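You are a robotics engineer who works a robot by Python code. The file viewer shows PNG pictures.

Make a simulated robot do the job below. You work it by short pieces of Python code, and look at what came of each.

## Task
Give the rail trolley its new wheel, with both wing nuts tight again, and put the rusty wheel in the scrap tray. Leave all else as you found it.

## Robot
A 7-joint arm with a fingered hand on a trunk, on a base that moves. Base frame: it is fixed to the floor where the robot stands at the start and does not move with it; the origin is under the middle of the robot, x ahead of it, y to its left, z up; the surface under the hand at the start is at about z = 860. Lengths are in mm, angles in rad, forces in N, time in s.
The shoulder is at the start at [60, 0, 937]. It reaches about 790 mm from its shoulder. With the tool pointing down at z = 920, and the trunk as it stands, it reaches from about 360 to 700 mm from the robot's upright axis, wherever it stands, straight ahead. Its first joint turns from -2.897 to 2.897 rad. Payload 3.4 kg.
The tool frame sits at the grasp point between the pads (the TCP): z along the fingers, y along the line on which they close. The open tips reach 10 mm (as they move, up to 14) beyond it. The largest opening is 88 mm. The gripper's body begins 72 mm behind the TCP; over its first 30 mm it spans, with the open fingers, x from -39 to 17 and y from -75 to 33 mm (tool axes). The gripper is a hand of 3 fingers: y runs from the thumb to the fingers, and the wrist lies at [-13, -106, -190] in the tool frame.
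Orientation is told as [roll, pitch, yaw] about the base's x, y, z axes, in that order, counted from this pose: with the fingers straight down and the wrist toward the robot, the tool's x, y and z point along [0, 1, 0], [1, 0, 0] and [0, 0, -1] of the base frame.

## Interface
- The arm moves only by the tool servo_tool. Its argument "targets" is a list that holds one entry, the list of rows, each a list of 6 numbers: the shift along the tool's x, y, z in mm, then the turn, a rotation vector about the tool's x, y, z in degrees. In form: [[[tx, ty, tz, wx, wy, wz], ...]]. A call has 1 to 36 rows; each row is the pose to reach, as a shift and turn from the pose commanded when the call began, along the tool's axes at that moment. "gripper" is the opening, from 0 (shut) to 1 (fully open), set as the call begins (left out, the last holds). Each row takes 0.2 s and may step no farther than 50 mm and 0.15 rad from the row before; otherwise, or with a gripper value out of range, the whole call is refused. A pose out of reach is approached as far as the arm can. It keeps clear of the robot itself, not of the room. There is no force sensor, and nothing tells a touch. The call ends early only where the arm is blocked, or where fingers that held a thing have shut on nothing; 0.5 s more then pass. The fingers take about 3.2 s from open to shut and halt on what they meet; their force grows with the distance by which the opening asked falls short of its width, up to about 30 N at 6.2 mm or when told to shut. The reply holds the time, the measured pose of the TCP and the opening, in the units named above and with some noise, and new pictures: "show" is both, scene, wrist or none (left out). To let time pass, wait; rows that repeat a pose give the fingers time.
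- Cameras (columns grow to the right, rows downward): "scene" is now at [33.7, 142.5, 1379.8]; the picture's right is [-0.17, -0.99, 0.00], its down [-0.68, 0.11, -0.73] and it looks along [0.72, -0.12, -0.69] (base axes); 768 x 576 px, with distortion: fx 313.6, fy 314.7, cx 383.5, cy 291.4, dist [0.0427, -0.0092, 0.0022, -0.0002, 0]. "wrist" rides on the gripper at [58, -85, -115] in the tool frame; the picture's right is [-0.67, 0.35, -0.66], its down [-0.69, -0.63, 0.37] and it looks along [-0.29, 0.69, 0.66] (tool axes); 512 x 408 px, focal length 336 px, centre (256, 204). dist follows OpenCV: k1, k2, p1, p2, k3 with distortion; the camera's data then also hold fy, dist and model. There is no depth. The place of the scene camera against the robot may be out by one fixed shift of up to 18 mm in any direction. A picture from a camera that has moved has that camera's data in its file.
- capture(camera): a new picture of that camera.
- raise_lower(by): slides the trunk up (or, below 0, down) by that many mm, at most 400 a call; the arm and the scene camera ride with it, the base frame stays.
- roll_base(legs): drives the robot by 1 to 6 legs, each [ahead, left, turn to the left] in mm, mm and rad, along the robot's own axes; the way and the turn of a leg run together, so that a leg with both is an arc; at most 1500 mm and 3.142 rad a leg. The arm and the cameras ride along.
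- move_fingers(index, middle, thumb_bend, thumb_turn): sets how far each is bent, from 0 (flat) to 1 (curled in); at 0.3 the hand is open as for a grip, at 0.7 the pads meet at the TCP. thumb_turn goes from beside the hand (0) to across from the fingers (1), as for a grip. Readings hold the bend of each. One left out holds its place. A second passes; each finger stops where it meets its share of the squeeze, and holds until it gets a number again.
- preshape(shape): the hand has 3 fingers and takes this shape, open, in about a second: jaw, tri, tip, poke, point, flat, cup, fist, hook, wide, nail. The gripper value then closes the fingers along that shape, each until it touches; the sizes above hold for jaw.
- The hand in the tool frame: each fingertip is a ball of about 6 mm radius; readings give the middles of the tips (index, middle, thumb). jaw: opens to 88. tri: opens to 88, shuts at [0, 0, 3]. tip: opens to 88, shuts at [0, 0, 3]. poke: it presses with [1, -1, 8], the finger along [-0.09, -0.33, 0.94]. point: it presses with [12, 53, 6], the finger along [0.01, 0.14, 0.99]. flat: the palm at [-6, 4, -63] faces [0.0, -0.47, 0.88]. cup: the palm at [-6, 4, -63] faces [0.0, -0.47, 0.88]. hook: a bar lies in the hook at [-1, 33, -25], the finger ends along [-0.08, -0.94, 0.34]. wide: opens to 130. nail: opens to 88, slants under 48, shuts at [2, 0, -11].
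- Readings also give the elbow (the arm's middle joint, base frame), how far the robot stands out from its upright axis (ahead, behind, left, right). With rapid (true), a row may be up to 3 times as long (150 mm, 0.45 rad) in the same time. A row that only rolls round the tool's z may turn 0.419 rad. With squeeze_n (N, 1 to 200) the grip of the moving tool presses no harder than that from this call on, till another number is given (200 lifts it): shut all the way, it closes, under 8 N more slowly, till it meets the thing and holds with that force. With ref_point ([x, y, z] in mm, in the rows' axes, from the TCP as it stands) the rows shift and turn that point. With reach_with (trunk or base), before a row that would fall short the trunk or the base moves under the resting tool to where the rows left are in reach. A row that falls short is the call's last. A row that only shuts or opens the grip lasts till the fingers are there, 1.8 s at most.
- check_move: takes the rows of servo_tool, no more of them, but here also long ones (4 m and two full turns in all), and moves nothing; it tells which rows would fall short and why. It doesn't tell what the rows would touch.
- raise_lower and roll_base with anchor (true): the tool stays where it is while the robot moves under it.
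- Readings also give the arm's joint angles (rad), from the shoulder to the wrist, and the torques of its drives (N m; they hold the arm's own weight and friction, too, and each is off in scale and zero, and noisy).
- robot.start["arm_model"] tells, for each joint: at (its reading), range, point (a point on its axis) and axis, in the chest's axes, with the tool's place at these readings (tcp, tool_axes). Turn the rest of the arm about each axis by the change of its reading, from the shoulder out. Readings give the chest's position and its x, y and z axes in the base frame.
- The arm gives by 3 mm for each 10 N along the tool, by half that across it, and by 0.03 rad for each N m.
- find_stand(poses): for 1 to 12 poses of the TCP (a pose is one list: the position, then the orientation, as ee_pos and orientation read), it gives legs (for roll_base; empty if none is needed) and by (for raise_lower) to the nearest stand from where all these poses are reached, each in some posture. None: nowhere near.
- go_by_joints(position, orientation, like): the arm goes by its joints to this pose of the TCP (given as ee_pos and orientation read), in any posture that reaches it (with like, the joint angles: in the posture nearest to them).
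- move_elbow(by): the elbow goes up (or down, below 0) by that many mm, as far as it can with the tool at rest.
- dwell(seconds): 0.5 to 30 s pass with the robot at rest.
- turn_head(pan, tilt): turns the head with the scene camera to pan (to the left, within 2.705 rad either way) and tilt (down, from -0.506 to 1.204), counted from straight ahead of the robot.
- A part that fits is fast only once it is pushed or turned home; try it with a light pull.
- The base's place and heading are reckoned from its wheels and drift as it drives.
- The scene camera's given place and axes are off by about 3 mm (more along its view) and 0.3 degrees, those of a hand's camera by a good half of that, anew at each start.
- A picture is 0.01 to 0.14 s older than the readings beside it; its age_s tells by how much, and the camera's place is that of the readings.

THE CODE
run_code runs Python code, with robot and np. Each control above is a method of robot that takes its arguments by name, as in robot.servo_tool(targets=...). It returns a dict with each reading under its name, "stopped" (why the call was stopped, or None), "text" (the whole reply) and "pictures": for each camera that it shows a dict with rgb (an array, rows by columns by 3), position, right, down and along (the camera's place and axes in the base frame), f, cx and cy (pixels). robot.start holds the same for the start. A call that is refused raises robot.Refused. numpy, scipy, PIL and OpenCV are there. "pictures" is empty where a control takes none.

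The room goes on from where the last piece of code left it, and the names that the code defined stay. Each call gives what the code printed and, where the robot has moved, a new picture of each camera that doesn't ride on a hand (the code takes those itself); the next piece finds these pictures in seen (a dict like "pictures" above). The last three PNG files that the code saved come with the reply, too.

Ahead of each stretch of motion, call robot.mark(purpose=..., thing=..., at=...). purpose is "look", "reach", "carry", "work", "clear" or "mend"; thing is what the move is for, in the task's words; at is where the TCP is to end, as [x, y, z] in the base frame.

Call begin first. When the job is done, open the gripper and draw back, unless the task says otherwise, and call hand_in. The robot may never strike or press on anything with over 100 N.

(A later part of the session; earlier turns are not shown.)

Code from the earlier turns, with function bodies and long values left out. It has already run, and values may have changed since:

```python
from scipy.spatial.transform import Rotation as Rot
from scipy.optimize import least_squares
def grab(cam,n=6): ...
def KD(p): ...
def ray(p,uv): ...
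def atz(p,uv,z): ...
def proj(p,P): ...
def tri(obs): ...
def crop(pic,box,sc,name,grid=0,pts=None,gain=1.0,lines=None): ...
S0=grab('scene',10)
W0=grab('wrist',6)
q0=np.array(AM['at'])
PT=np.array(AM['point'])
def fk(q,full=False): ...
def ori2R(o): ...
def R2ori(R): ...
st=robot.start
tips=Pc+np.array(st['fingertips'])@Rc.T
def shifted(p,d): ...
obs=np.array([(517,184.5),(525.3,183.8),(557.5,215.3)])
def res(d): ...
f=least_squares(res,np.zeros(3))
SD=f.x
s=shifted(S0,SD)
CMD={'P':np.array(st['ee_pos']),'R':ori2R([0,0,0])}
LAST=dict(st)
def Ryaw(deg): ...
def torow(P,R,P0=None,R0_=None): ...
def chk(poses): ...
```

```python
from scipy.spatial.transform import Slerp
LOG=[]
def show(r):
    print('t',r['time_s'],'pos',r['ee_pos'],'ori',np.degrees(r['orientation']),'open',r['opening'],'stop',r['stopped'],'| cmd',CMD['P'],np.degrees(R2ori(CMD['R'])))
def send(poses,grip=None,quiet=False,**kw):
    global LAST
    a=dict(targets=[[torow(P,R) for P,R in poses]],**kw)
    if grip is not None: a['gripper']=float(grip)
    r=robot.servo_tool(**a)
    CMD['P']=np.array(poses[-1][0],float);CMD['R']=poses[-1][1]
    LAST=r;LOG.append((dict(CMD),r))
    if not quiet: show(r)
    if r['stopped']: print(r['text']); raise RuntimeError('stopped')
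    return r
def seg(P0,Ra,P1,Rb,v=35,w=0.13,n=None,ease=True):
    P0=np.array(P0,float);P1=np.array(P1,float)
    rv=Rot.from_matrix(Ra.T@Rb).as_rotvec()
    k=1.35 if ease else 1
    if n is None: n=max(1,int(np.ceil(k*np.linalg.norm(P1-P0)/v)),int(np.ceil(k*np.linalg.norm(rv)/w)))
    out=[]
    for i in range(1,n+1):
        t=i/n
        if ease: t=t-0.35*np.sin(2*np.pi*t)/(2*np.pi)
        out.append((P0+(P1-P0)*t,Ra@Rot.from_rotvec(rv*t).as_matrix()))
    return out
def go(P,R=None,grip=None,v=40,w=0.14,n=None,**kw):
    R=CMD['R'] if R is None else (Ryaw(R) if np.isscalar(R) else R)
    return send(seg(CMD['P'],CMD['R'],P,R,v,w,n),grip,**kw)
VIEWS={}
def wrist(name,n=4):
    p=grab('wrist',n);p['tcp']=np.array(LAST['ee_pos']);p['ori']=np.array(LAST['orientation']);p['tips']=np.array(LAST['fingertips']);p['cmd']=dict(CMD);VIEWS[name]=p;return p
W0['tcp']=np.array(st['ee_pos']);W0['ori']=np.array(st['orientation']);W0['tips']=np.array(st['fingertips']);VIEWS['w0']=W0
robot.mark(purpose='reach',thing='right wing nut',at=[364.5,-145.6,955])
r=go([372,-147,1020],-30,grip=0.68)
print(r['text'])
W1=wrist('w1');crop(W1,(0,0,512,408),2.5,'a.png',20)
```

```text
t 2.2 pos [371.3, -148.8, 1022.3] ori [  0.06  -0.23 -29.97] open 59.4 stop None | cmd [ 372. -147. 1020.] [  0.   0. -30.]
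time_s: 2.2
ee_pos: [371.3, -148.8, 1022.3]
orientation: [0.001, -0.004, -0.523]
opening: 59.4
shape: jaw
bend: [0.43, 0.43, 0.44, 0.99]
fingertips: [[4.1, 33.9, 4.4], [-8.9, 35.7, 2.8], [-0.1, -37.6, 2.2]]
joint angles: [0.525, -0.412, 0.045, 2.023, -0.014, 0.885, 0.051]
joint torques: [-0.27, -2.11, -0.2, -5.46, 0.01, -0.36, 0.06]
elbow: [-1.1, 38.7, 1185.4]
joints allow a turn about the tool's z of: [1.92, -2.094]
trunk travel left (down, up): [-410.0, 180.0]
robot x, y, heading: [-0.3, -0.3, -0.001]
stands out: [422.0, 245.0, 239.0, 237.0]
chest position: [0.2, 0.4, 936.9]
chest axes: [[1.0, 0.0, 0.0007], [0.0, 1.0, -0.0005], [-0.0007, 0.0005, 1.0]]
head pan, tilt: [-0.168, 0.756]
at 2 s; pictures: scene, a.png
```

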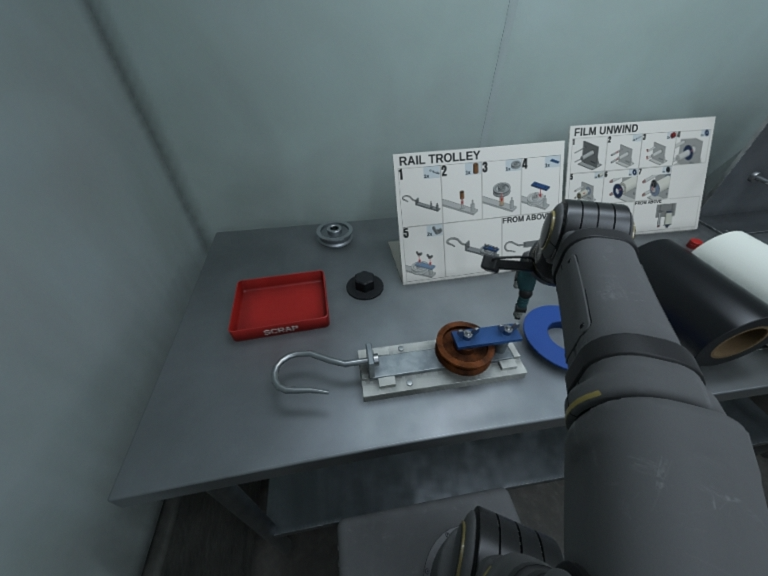

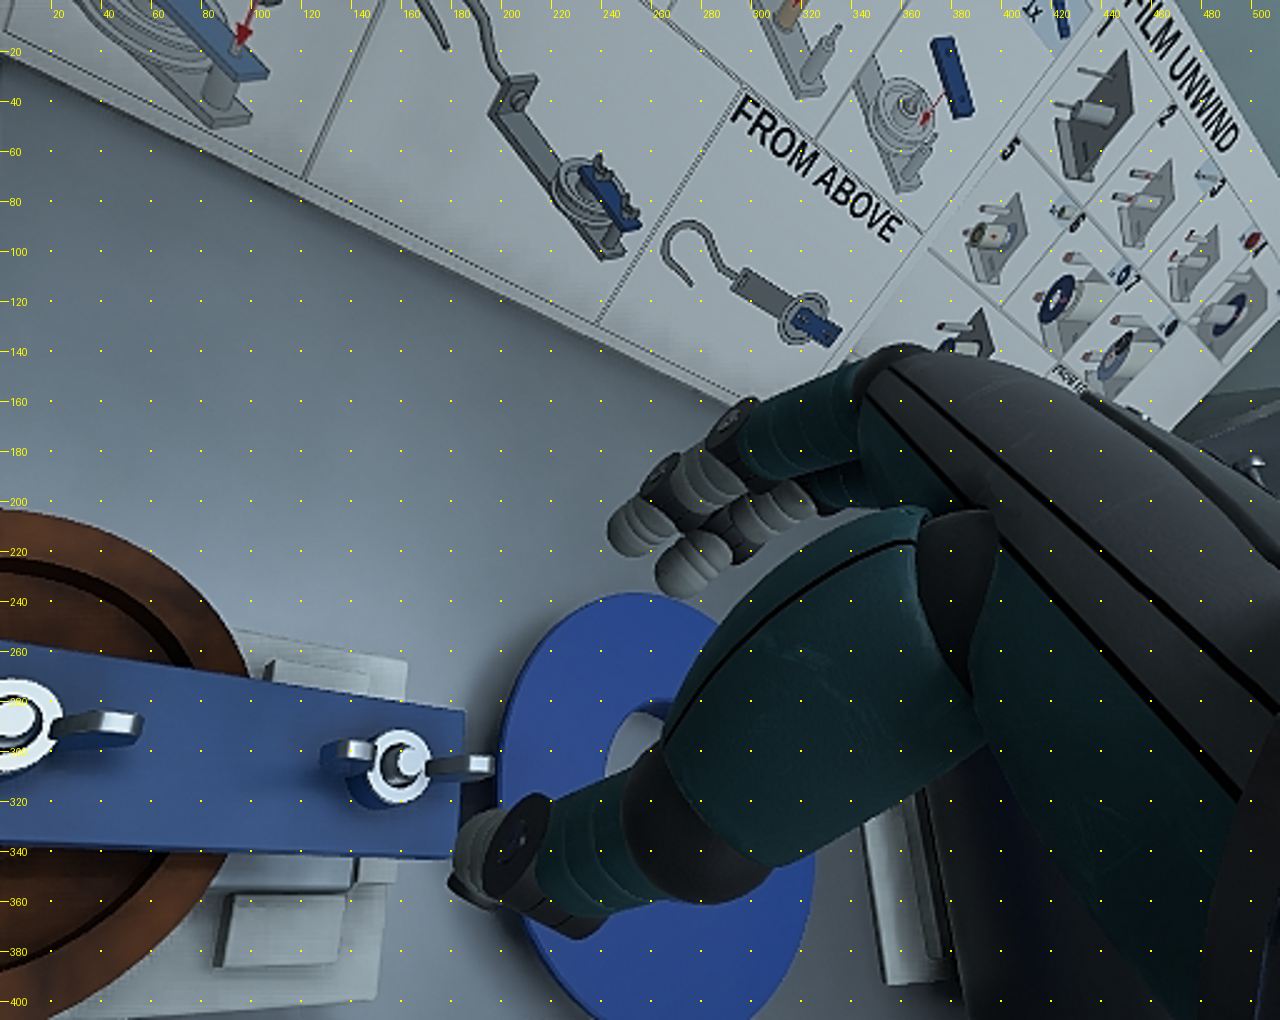

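```python
crop(W1,(115,255,215,355),11,'a.png',10,gain=1.5)
crop(W1,(0,240,100,340),11,'b.png',10,gain=1.5)
crop(W1,(290,0,440,90),8,'c.png',0,gain=1.3)
print(W1['position'])
for i in range(4):
    p=robot.capture(camera='wrist');print(p['text'],p['pictures']['wrist']['position'],p['pictures']['wrist']['along']*100)
```

```text
[ 325.3  -55.6 1136.7]
taken [ 325.3  -55.6 1136.7] [ 45.98 -59.42 -65.99]
taken [ 325.3  -55.6 1136.7] [ 45.98 -59.42 -65.99]
taken [ 325.3  -55.6 1136.7] [ 45.98 -59.42 -65.99]
taken [ 325.3  -55.6 1136.7] [ 45.98 -59.42 -65.99]
at 2 s; pictures: a.png, b.png, c.png
```

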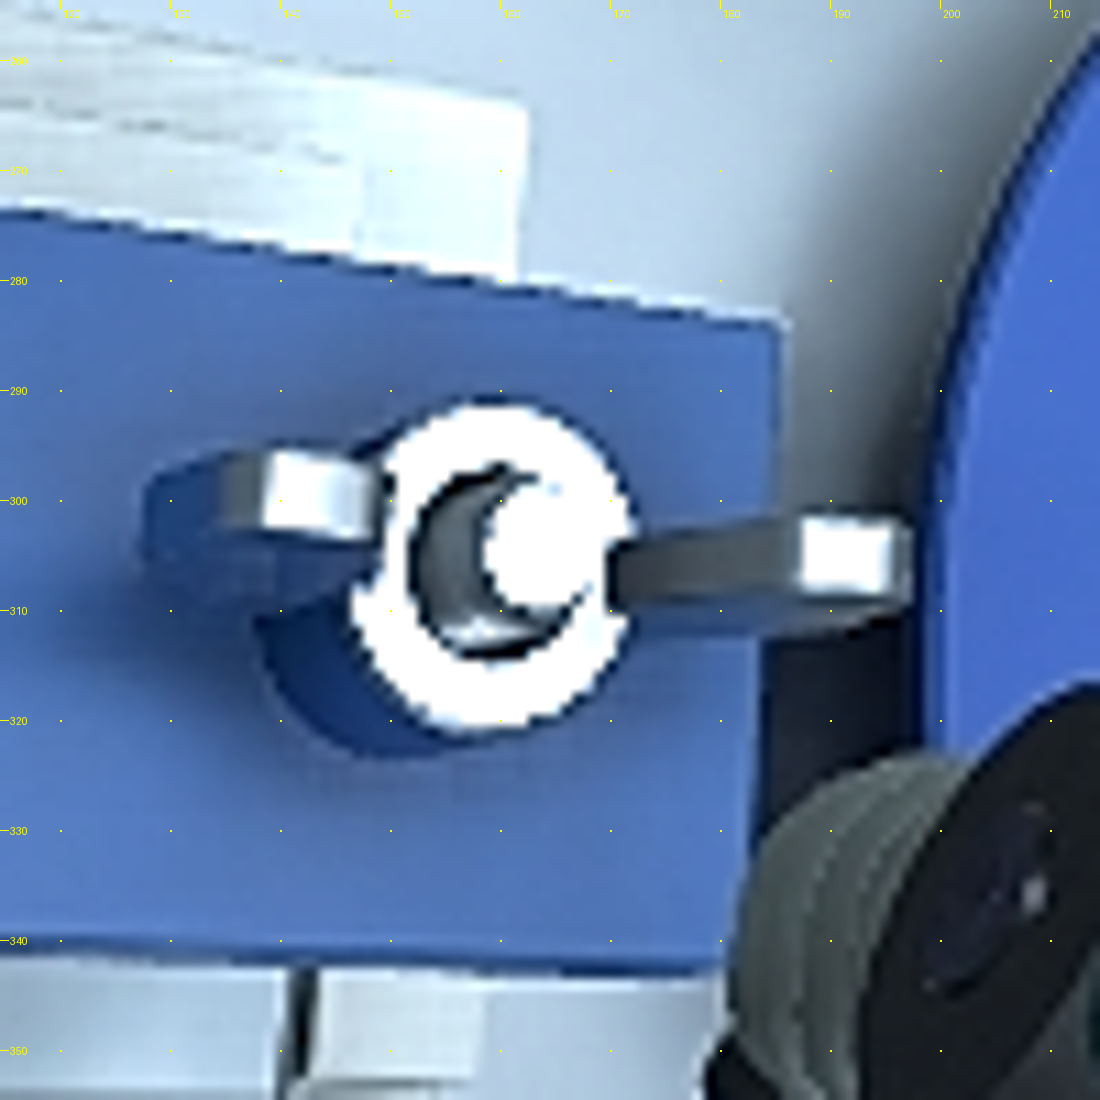

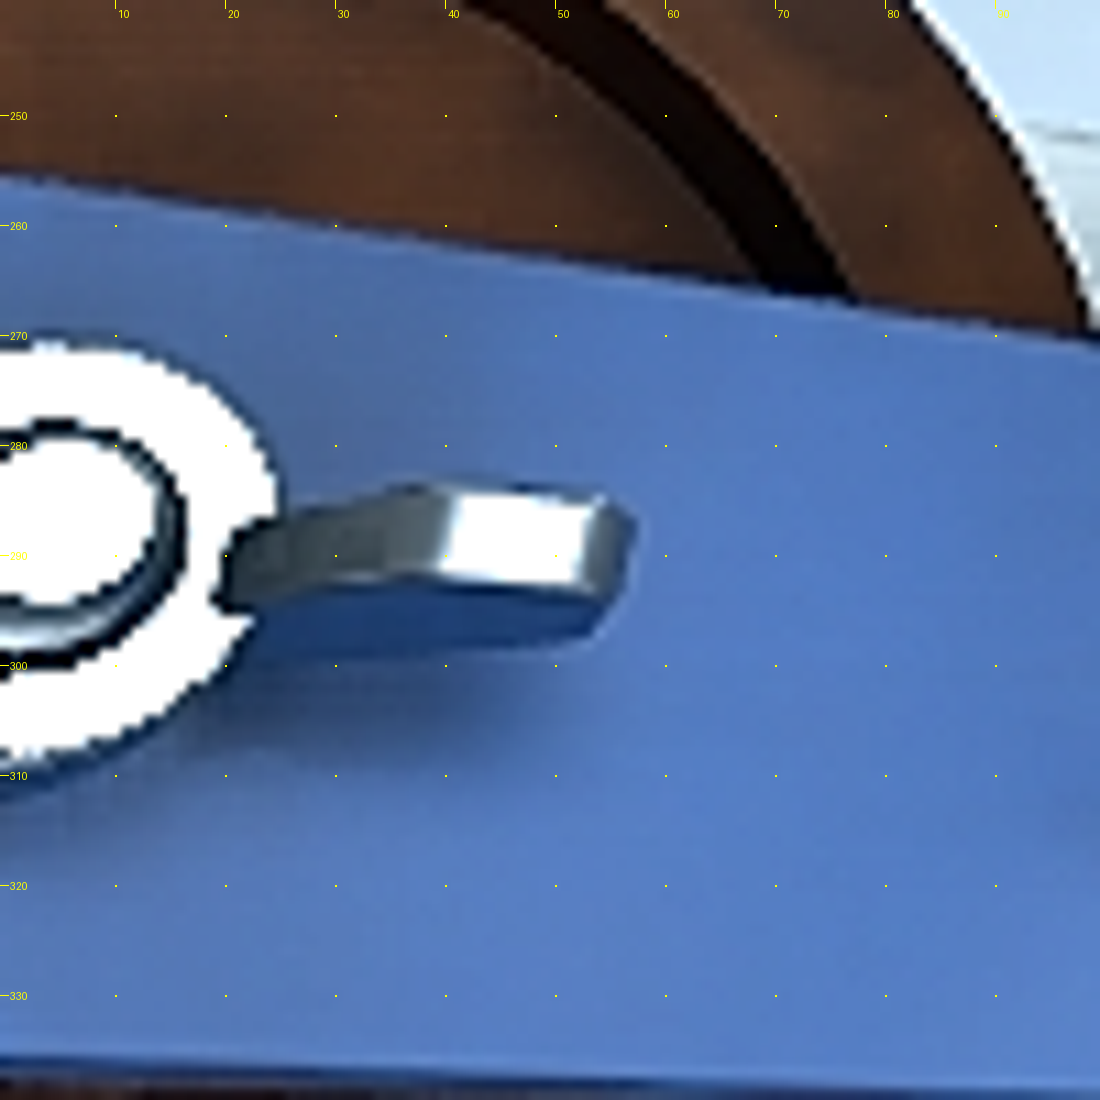

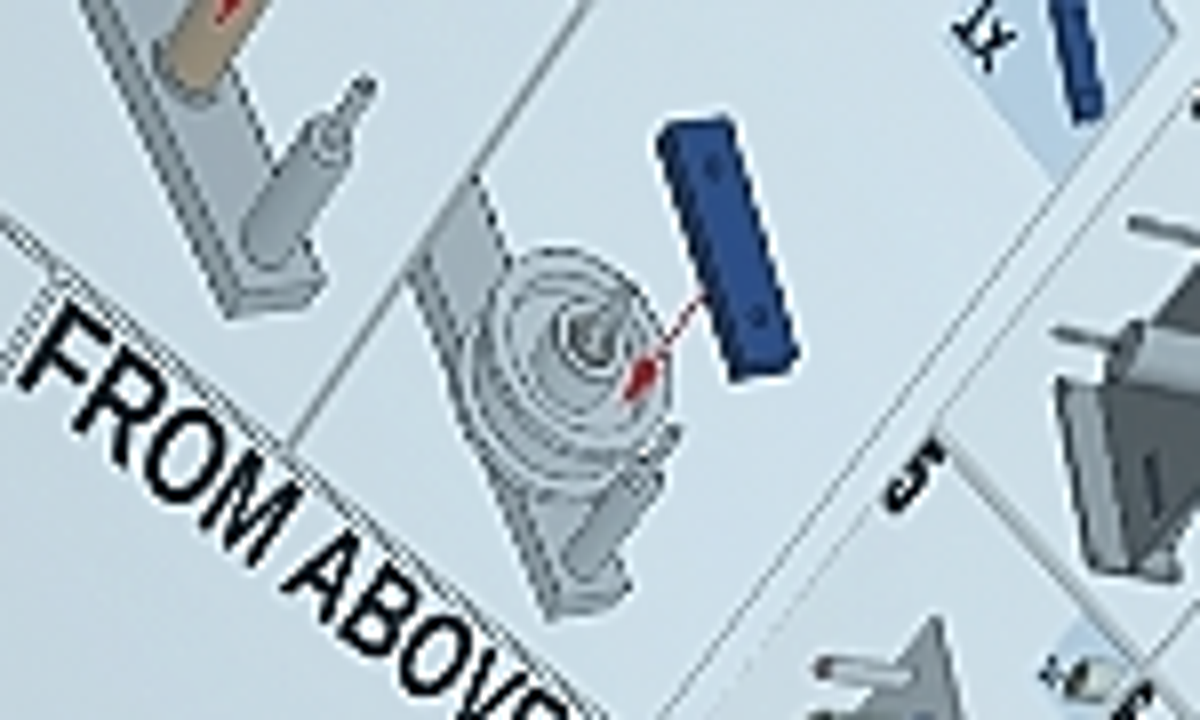

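```python
s=shifted(S0,SD)
F={'studB':((22.5,387),(163.8,304.2),(508.3,328.3)),'bossB':((20.5,386.9),(159.3,306),(508,328.6)),'wL':((6,376),(142.5,299.3),(500.5,324.5)),'wR':((41,397),(191.5,305),(516.5,323)),
'plate_fr':((59.3,379),(185.7,283.7),None),'jig':((75.5,356.3),(162.3,264.3),None),'blk':((57.8,355.3),(147.5,269.3),None)}
for k,(a,b,c) in F.items():
    print(k,tri([(W0,a),(W1,b)]), tri([(s,c),(W1,b)]) if c else '')
print('plate near right',tri([(s,(522,338)),(W1,(182.5,341.7))]))
print('bossA',tri([(s,(467.3,333.3)),(W1,(2.5,289.5))]))
print('blk near',tri([(s,(516.5,366.3)),(W1,(134,384.5))]))
print('jig near',tri([(s,(526.5,372)),(W1,(149.5,398.5))]))
z=947
for uv in [(159,291),(158,321),(128,302),(197.5,305),(191,301.3),(191,308.7),(160,296.7),(159,314.7)]: print(uv,atz(W1,uv,z))
```

```text
studB (array([ 364.39, -144.92,  956.37]), [0.18, 0.18]) (array([ 366.86, -150.03,  944.69]), [0.69, 0.69])
bossB (array([ 364.13, -144.37,  952.01]), [0.25, 0.25]) (array([ 365.07, -147.29,  946.28]), [0.07, 0.07])
wL (array([ 364.46, -129.89,  961.74]), [0.11, 0.11]) (array([ 364.54, -129.39,  961.59]), [0.59, 0.59])
wR (array([ 364.51, -159.48,  962.01]), [0.25, 0.25]) (array([ 364.77, -160.04,  959.94]), [0.66, 0.66])
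plate_fr (array([ 382.28, -166.45,  941.49]), [0.32, 0.32]) 
jig (array([ 413.41, -178.12,  879.85]), [0.42, 0.42]) 
blk (array([ 404.19, -161.84,  888.88]), [0.44, 0.44]) 
plate near right (array([ 347.04, -168.18,  937.91]), [0.62, 0.62])
bossA (array([364.6, -70. , 948.7]), [0.16, 0.16])
blk near (array([ 324.62, -163.32,  883.44]), [0.97, 0.97])
jig near (array([ 315.12, -180.12,  875.12]), [0.52, 0.52])
(159, 291) [ 373.56 -145.77  947.  ]
(158, 321) [ 356.52 -146.95  947.  ]
(128, 302) [ 365.3  -128.06  947.  ]
(197.5, 305) [ 368.05 -172.87  947.  ]
(191, 301.3) [ 369.85 -167.99  947.  ]
(191, 308.7) [ 365.34 -168.27  947.  ]
(160, 296.7) [ 370.31 -146.75  947.  ]
(159, 314.7) [ 360.04 -147.2   947.  ]
at 2 s; pictures: none, as the robot has not moved
```

```python
NB=np.array([364.4,-145.0]);NA=np.array([364.6,-70.0])
G=np.array([-2.0,0.4,0])
def at(xy,z,yaw,g=None):
    R=Ryaw(yaw); g=G if g is None else g
    return np.array([xy[0],xy[1],z])-R@g,R
P,R=at(NB,972,0)
r=go(P+[0.5,1.5,-2],R,grip=0.5)
print(r['fingertips'])
W2=wrist('w2');crop(W2,(0,0,512,408),2.5,'a.png',20)
crop(W2,(140,230,260,350),9,'b.png',10,gain=1.4,pts=proj(W2,[[*NB,950],[*NB,955],[*NB,940]]))
```

```text
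t 4.0 pos [365.2, -144.3, 970.4] ori [ 0.   -0.29 -0.17] open 43.2 stop None | cmd [ 364.5 -141.5  970. ] [0. 0. 0.]
[[4.7, 27.7, 3.2], [-8.8, 27.6, 2.9], [-0.2, -28.6, 1.4]]
at 4 s; pictures: scene, a.png, b.png
```

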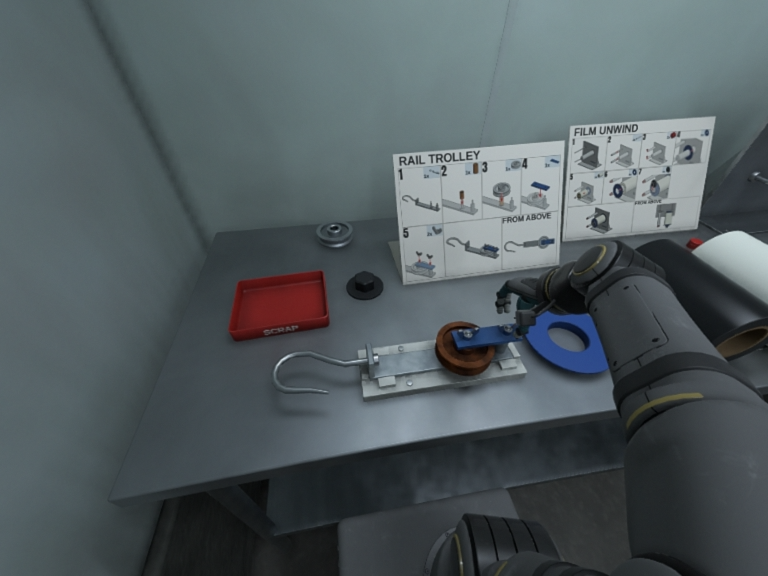

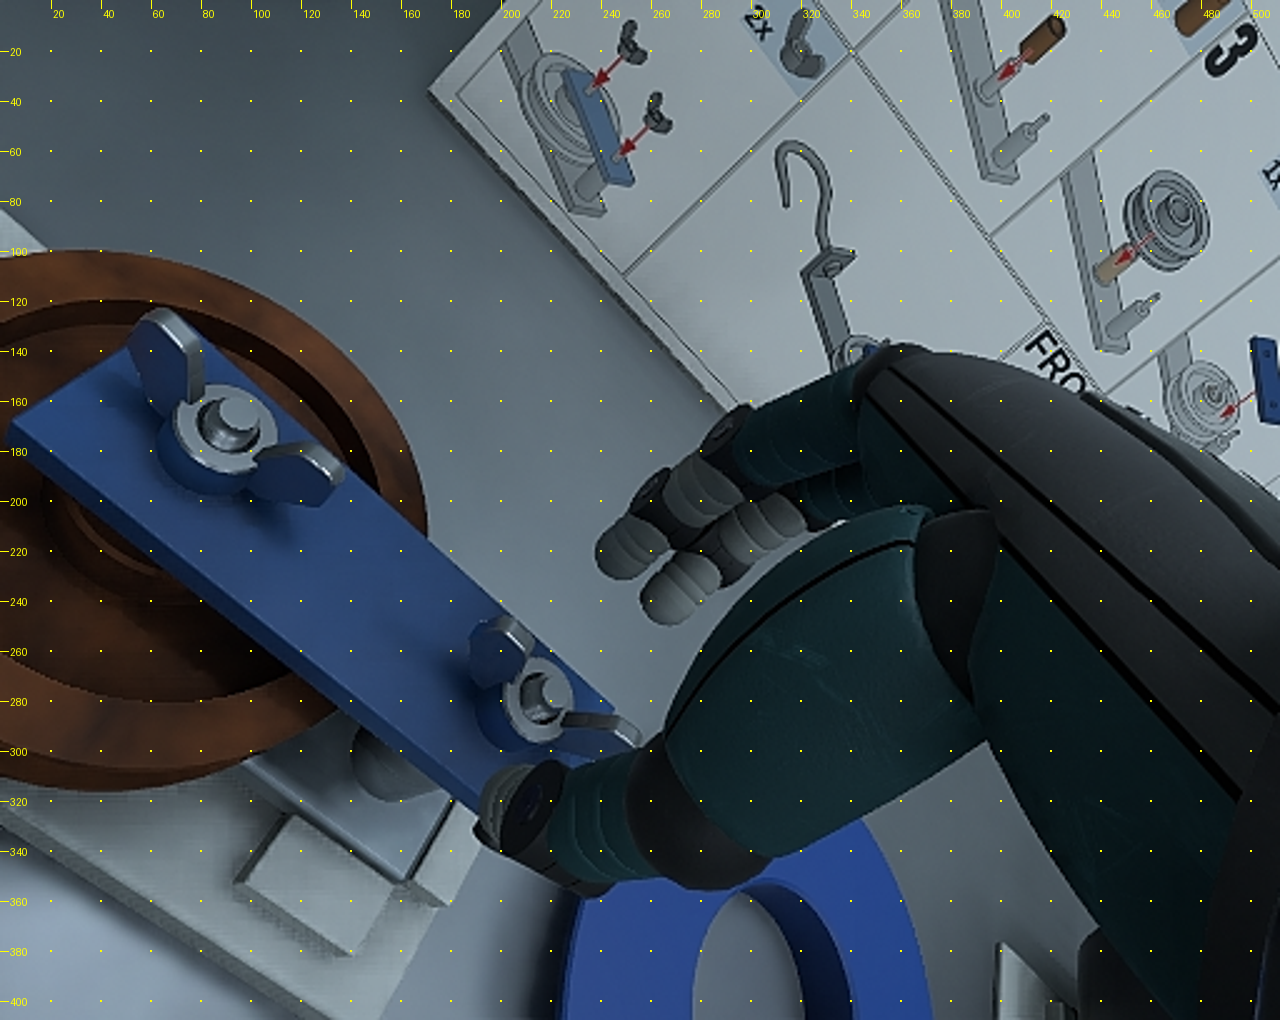

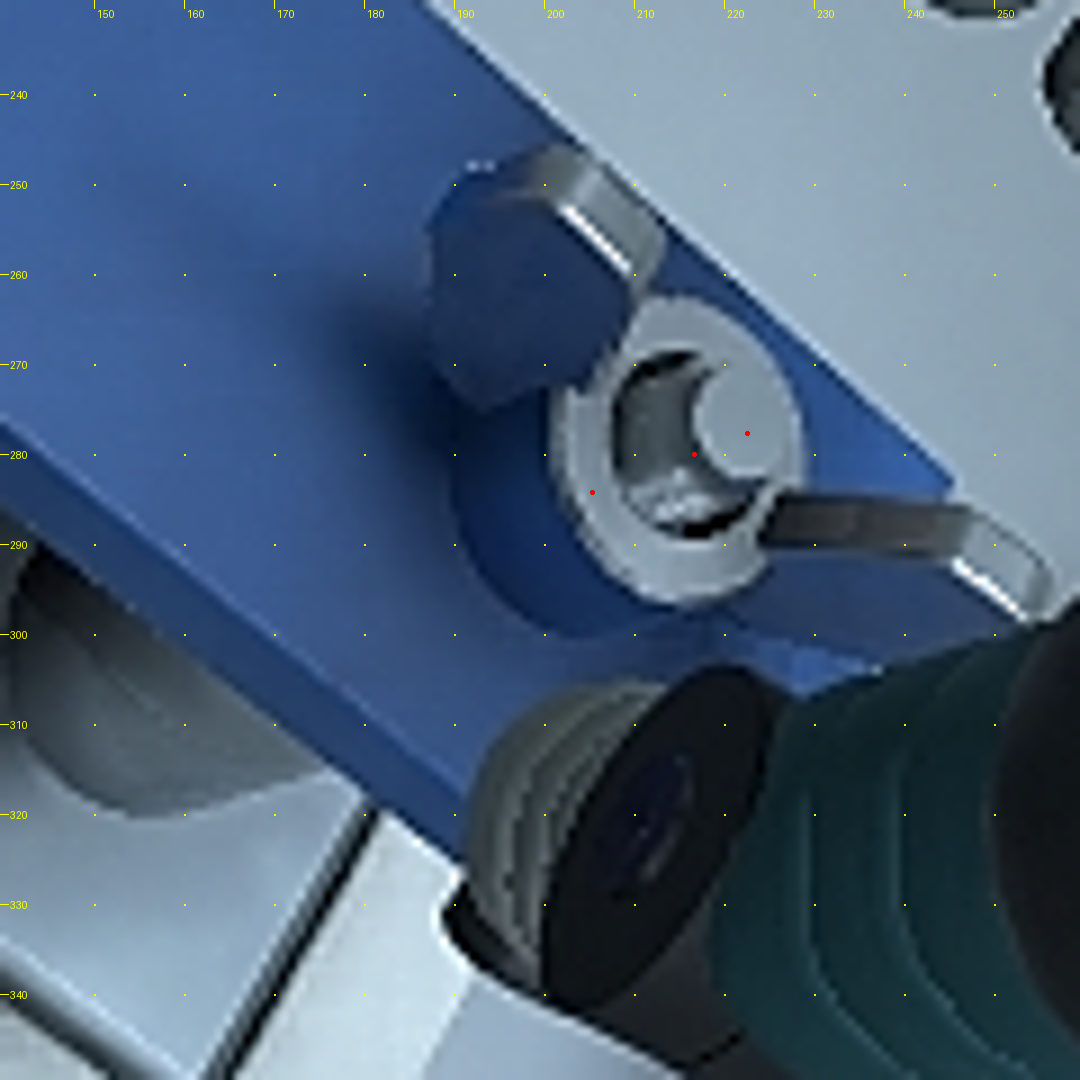

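```python
print('studB',tri([(W0,(22.5,387)),(W1,(163.8,304.2)),(W2,(222,276))]),tri([(W1,(163.8,304.2)),(W2,(222,276))]))
print('bossB',tri([(W0,(20.5,386.9)),(W1,(159.3,306)),(W2,(215.3,279))]),tri([(W1,(159.3,306)),(W2,(215.3,279))]))
print('plate',tri([(W0,(59.3,379)),(W1,(185.7,283.7)),(W2,(245.7,283))]))
print('bossA',tri([(W1,(2.5,289.5)),(W2,(90,170.5))]))
print('blk near',tri([(W1,(134,384.5)),(W2,(140.5,380.5))]))
print('sheet',tri([(W0,(68,148)),(W2,(171,36))]))
def tipsw(p): return p['tcp']+p['tips']@ori2R(p['ori']).T
def circ(c,r,z,n=48): 
    a=np.linspace(0,2*np.pi,n+1);return np.stack([c[0]+r*np.cos(a),c[1]+r*np.sin(a),z+0*a],1)
def ball(p,c,r=6):
    d=c-p['position'];d/=np.linalg.norm(d);u=np.cross(d,[0,0,1.]);u/=np.linalg.norm(u);v=np.cross(d,u);a=np.linspace(0,2*np.pi,33)
    return proj(p,c+r*(np.outer(np.cos(a),u)+np.outer(np.sin(a),v)))
crop(W2,(170,190,320,350),7,'a.png',10,gain=1.5,lines=[ball(W2,c) for c in tipsw(W2)])
crop(W2,(35,110,155,220),9,'b.png',10,gain=1.6)
crop(W2,(290,0,512,180),5,'c.png',0,gain=1.4)
```

```text
studB (array([ 364.53, -144.78,  955.65]), [0.2, 0.54, 0.69]) (array([ 364.06, -144.2 ,  956.64]), [0.57, 0.57])
bossB (array([ 364.32, -144.59,  950.35]), [0.19, 0.62, 0.55]) (array([ 364.03, -144.4 ,  950.82]), [0.57, 0.57])
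plate (array([ 382.61, -167.1 ,  939.3 ]), [0.41, 0.63, 0.4])
bossA (array([363.6 , -69.14, 951.13]), [0.88, 0.88])
blk near (array([ 324.29, -161.3 ,  888.91]), [0.64, 0.64])
sheet (array([602.65,  -6.45, 862.56]), [0.33, 0.33])
at 4 s; pictures: a.png, b.png, c.png
```

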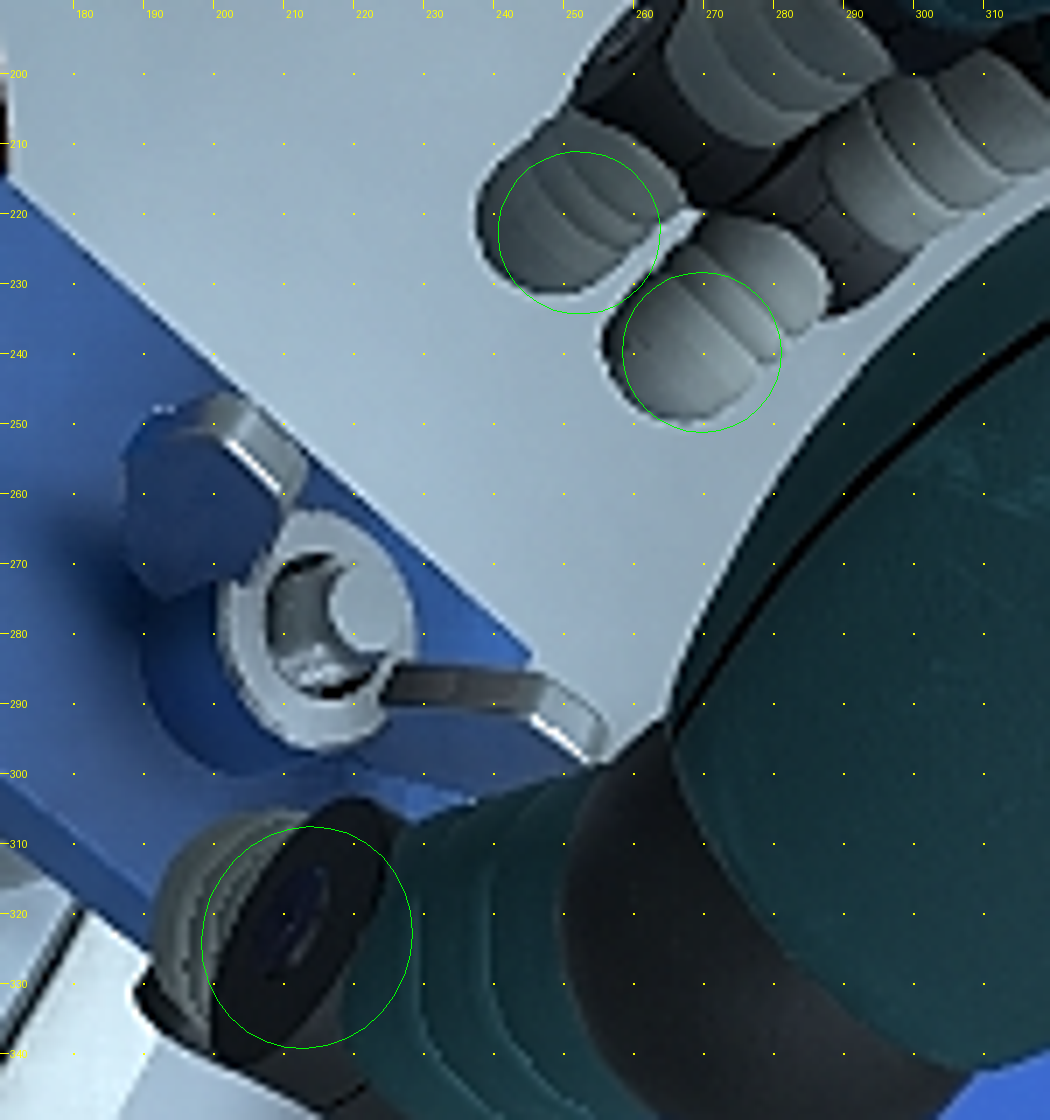

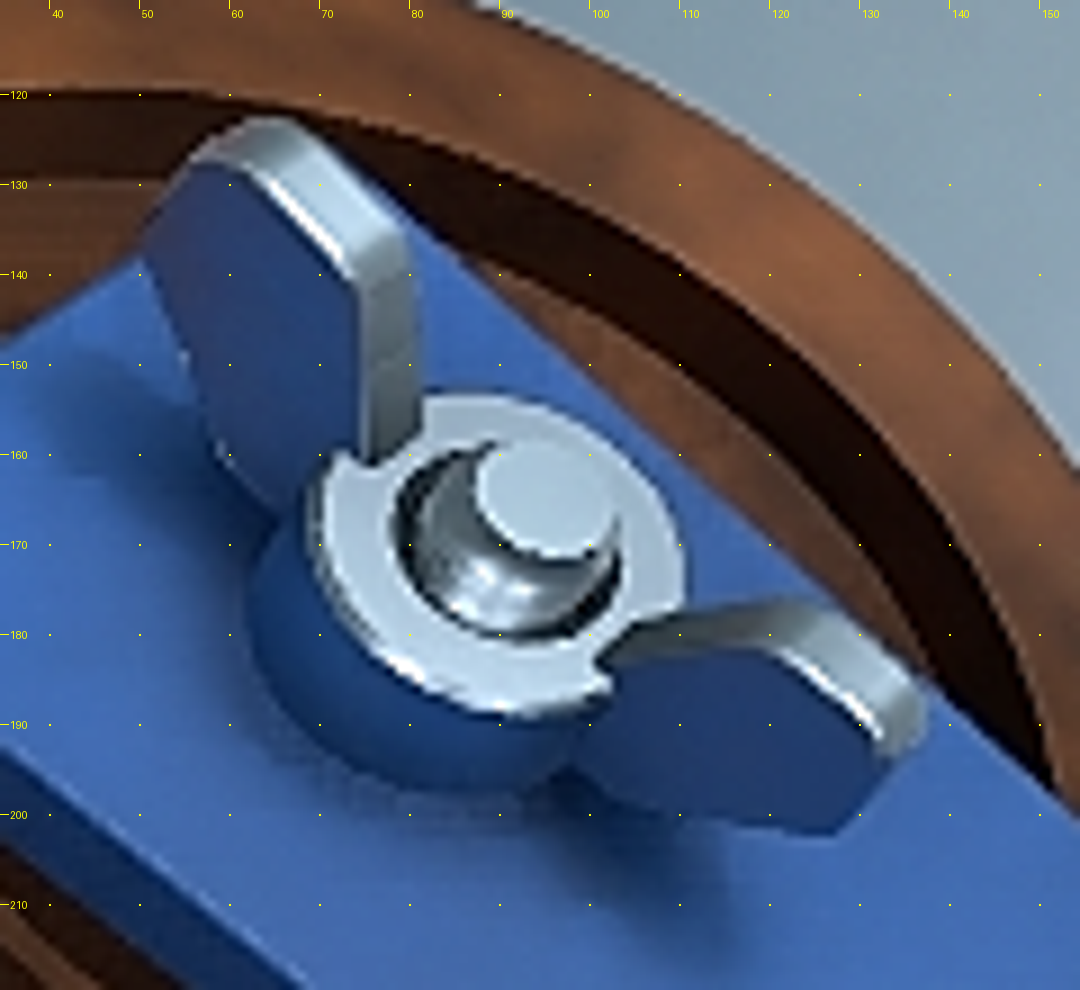

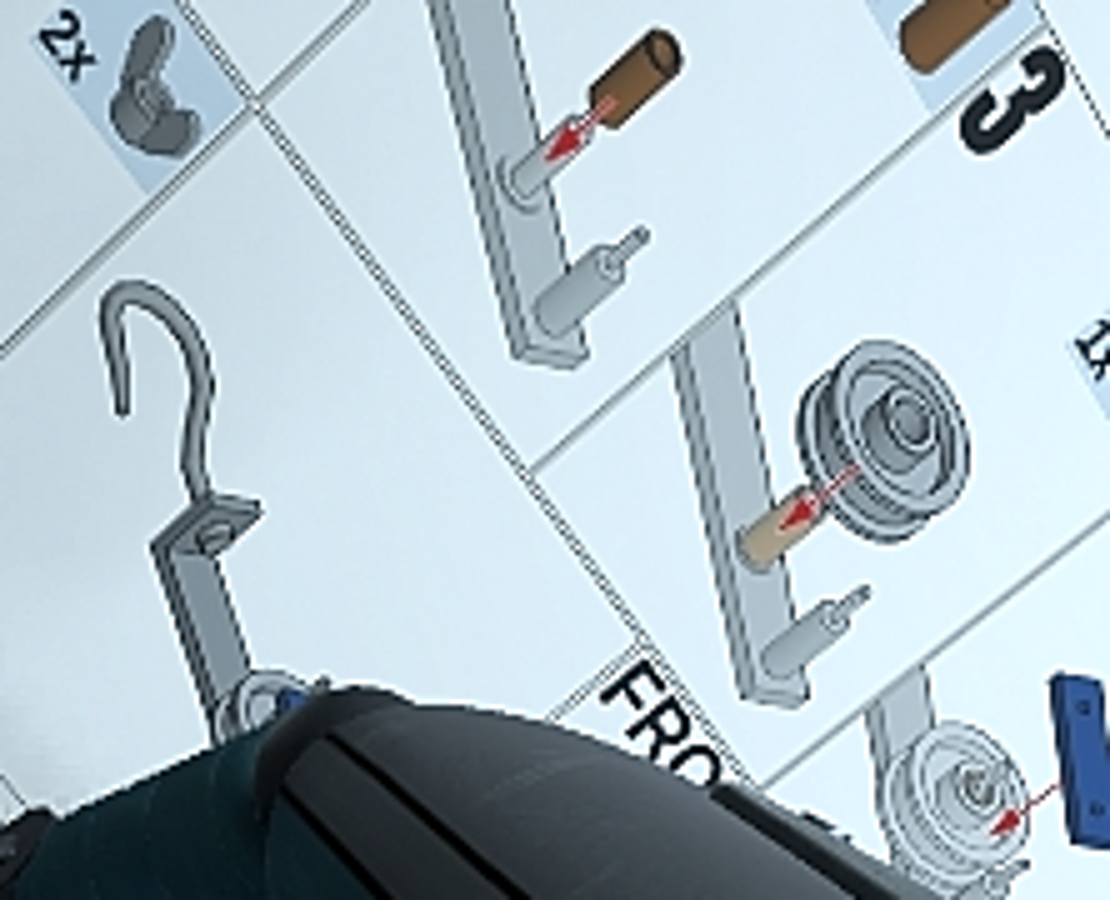

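```python
r=go(CMD['P']+[-1.2,0,-19.3],n=3)
print(r['fingertips'],r['joint torques'])
def hold(grip,n=1,**kw): return send([(CMD['P'].copy(),CMD['R'])]*n,grip,**kw)
r=hold(0.0)
print(r['text'])
W3=wrist('w3');crop(W3,(150,190,320,350),6,'a.png',10,gain=1.5,lines=[ball(W3,c) for c in tipsw(W3)])
```

```text
t 5.0 pos [363.9, -142.4, 953.1] ori [ 0.   -0.4  -0.17] open 43.2 stop None | cmd [ 363.3 -141.5  950.7] [0. 0. 0.]
[[4.7, 27.7, 3.2], [-8.8, 27.6, 2.9], [-0.2, -28.6, 1.4]] [-0.14, -2.7, 0.46, -4.85, 0.28, -0.3, 0.04]
t 7.2 pos [364.7, -140.3, 950.6] ori [ 0.   -0.29 -0.06] open 5.1 stop None | cmd [ 363.3 -141.5  950.7] [0. 0. 0.]
time_s: 7.2
ee_pos: [364.7, -140.3, 950.6]
orientation: [0.0, -0.005, -0.001]
opening: 5.1
shape: jaw
bend: [0.7, 0.68, 0.65, 1.0]
fingertips: [[6.5, 6.1, 3.7], [-13.0, 7.9, 2.5], [2.4, -8.9, 1.3]]
joint angles: [0.241, -0.374, -0.344, 2.197, 0.323, 0.771, -0.766]
joint torques: [1.1, -2.92, -0.64, -6.02, -0.27, -0.67, -0.07]
elbow: [-6.0, 4.0, 1192.9]
joints allow a turn about the tool's z of: [3.142, -2.269]
trunk travel left (down, up): [-410.0, 180.0]
robot x, y, heading: [-0.3, -0.2, -0.001]
stands out: [408.0, 245.0, 239.0, 237.0]
chest position: [0.3, 0.8, 936.8]
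chest axes: [[1.0, 0.0001, 0.0006], [-0.0001, 1.0, -0.0008], [-0.0006, 0.0008, 1.0]]
head pan, tilt: [-0.168, 0.756]
at 7 s; pictures: scene, a.png
```

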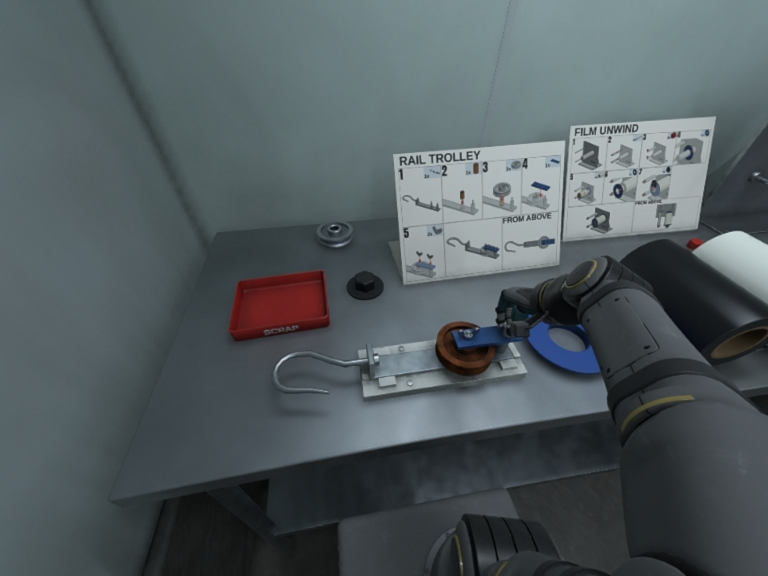

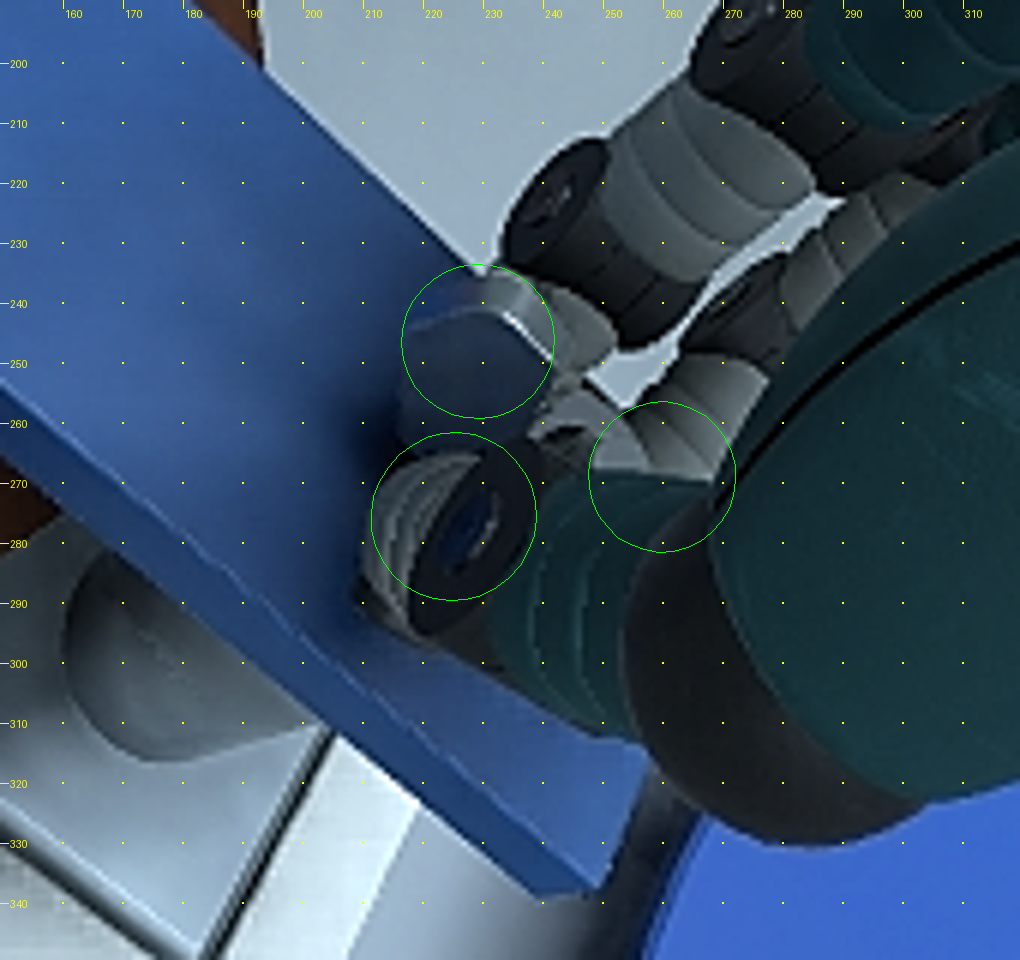

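```python
def turn_poses(c,deg,dz=0,step=20,P=None,R=None,shift=(0,0)):
    P=CMD['P'] if P is None else P;R=CMD['R'] if R is None else R
    n=int(np.ceil(abs(deg)/step));c=np.array([c[0],c[1],P[2]]);out=[]
    for i in range(1,n+1):
        t=i/n;Q=Rot.from_euler('z',deg*t,degrees=True).as_matrix()
        out.append((c+Q@(P-c)+np.array([shift[0],shift[1],dz])*t,Q@R))
    return out
robot.mark(purpose='work',thing='right wing nut',at=[364,-146,951])
cB=np.array([363.6,-144.9])
r=send(turn_poses(cB,90,0.3,step=10))
print(r['text'])
W4=wrist('w4');crop(W4,(0,0,512,408),2.5,'a.png',20,gain=1.2)
crop(W4,(150,190,320,350),6,'b.png',10,gain=1.5)
```

```text
t 9.6 pos [360.0, -145.4, 951.3] ori [-0.11 -0.23 89.67] open 4.5 stop None | cmd [ 360.2 -145.2  951. ] [ 0.  0. 90.]
time_s: 9.6
ee_pos: [360.0, -145.4, 951.3]
orientation: [-0.002, -0.004, 1.565]
opening: 4.5
shape: jaw
bend: [0.71, 0.65, 0.65, 1.0]
fingertips: [[4.7, 4.8, 3.0], [-9.9, 10.6, 4.5], [-0.2, -9.5, 1.4]]
joint angles: [0.126, 0.283, -0.663, 1.583, 0.625, 1.817, -2.375]
joint torques: [0.1, -6.59, -0.5, -5.72, 0.68, -0.55, -0.12]
elbow: [154.1, -34.8, 1179.0]
joints allow a turn about the tool's z of: [4.712, -0.698]
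trunk travel left (down, up): [-410.0, 180.0]
robot x, y, heading: [-0.4, -0.3, -0.001]
stands out: [422.0, 245.0, 239.0, 314.0]
chest position: [-0.1, 0.4, 936.9]
chest axes: [[1.0, -0.0001, 0.001], [0.0001, 1.0, -0.0005], [-0.001, 0.0005, 1.0]]
head pan, tilt: [-0.168, 0.756]
at 10 s; pictures: scene, a.png, b.png
```

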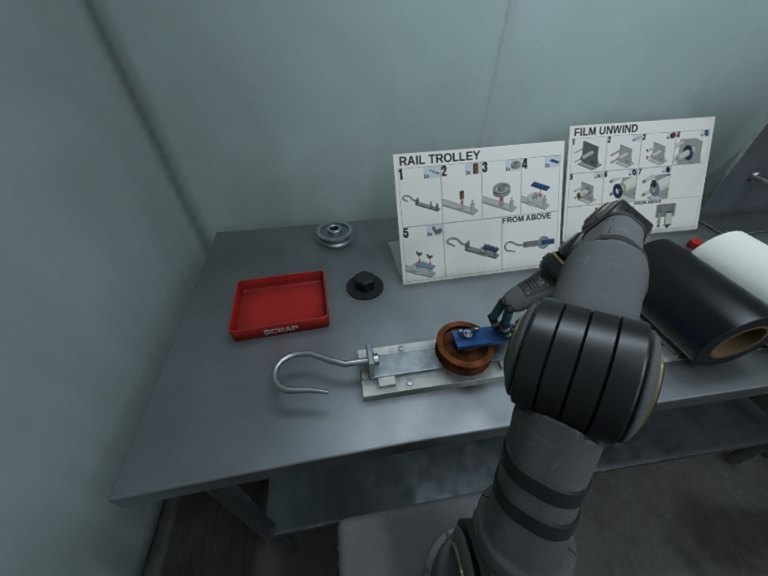

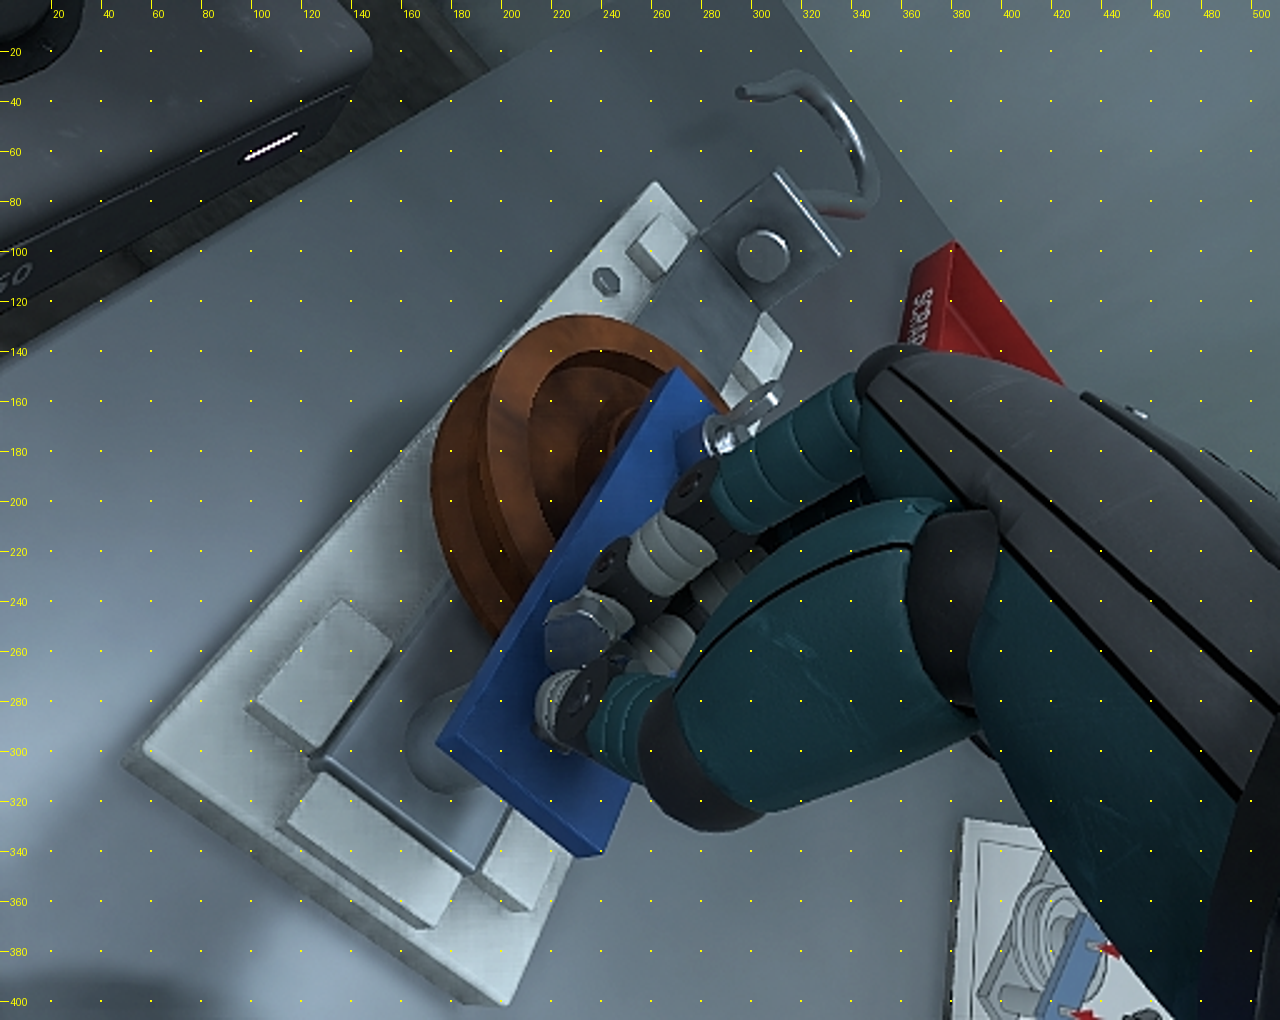

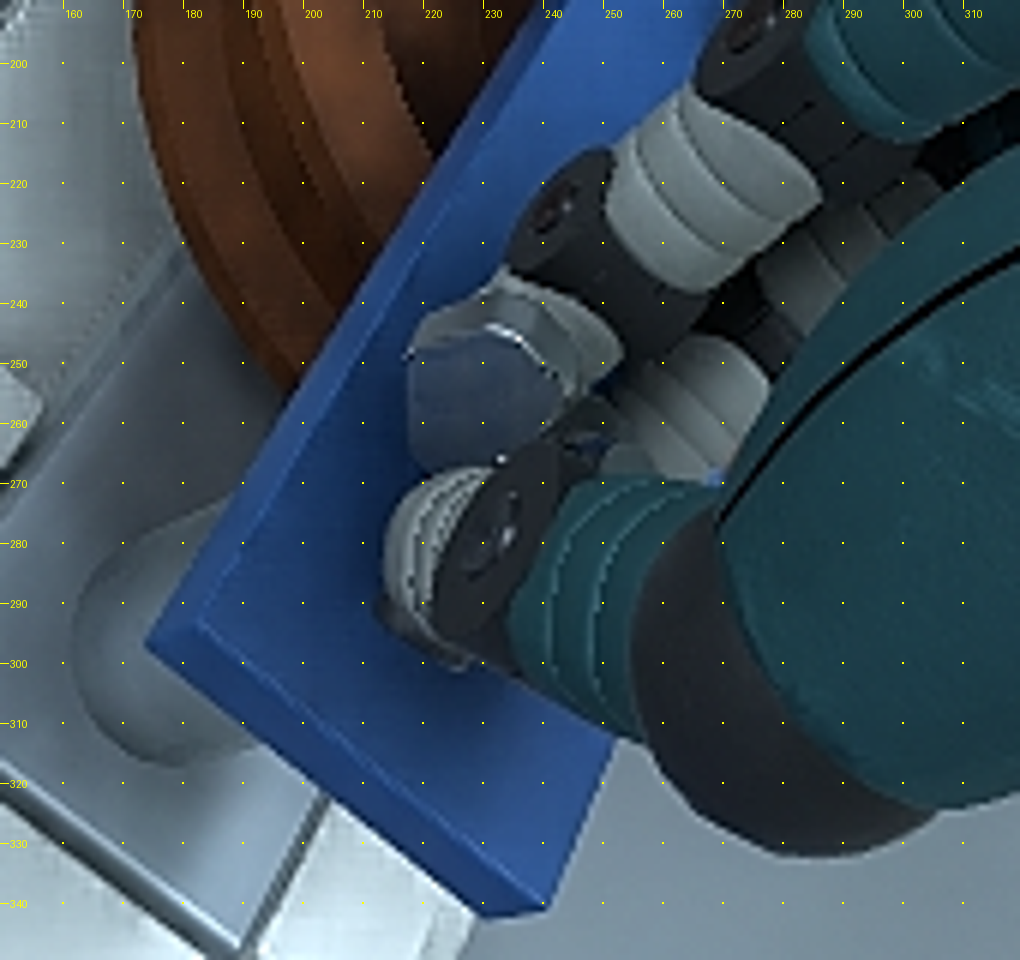

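```python
def cur(): return (CMD['P'].copy(),CMD['R'].copy())
r=send([cur()]+turn_poses(cB,-180,0,step=15),grip=0.58)
print(r['text'])
W5=wrist('w5');crop(W5,(0,0,512,408),2.5,'a.png',20,gain=1.2)
crop(W5,(170,210,300,330),8,'b.png',10,gain=1.5)
```

```text
t 14.1 pos [369.1, -145.6, 951.4] ori [  0.06  -0.23 -90.01] open 50.0 stop None | cmd [ 367.  -144.6  951. ] [  0.   0. -90.]
time_s: 14.1
ee_pos: [369.1, -145.6, 951.4]
orientation: [0.001, -0.004, -1.571]
opening: 50.0
shape: jaw
bend: [0.47, 0.47, 0.49, 1.0]
fingertips: [[4.8, 31.8, 3.0], [-8.6, 32.0, 2.8], [0.1, -31.7, 2.3]]
joint angles: [1.096, -0.265, 0.843, 2.035, -0.471, 1.15, 1.484]
joint torques: [0.24, -1.58, -0.89, -5.17, -0.55, 0.0, 0.1]
elbow: [61.4, 52.4, 1195.0]
joints allow a turn about the tool's z of: [1.571, -3.84]
trunk travel left (down, up): [-410.0, 180.0]
robot x, y, heading: [-0.3, -0.3, -0.001]
stands out: [445.0, 245.0, 239.0, 237.0]
chest position: [0.4, 0.5, 937.4]
chest axes: [[1.0, 0.0, 0.0005], [0.0, 1.0, -0.0006], [-0.0005, 0.0006, 1.0]]
head pan, tilt: [-0.168, 0.756]
at 14 s; pictures: scene, a.png, b.png
```

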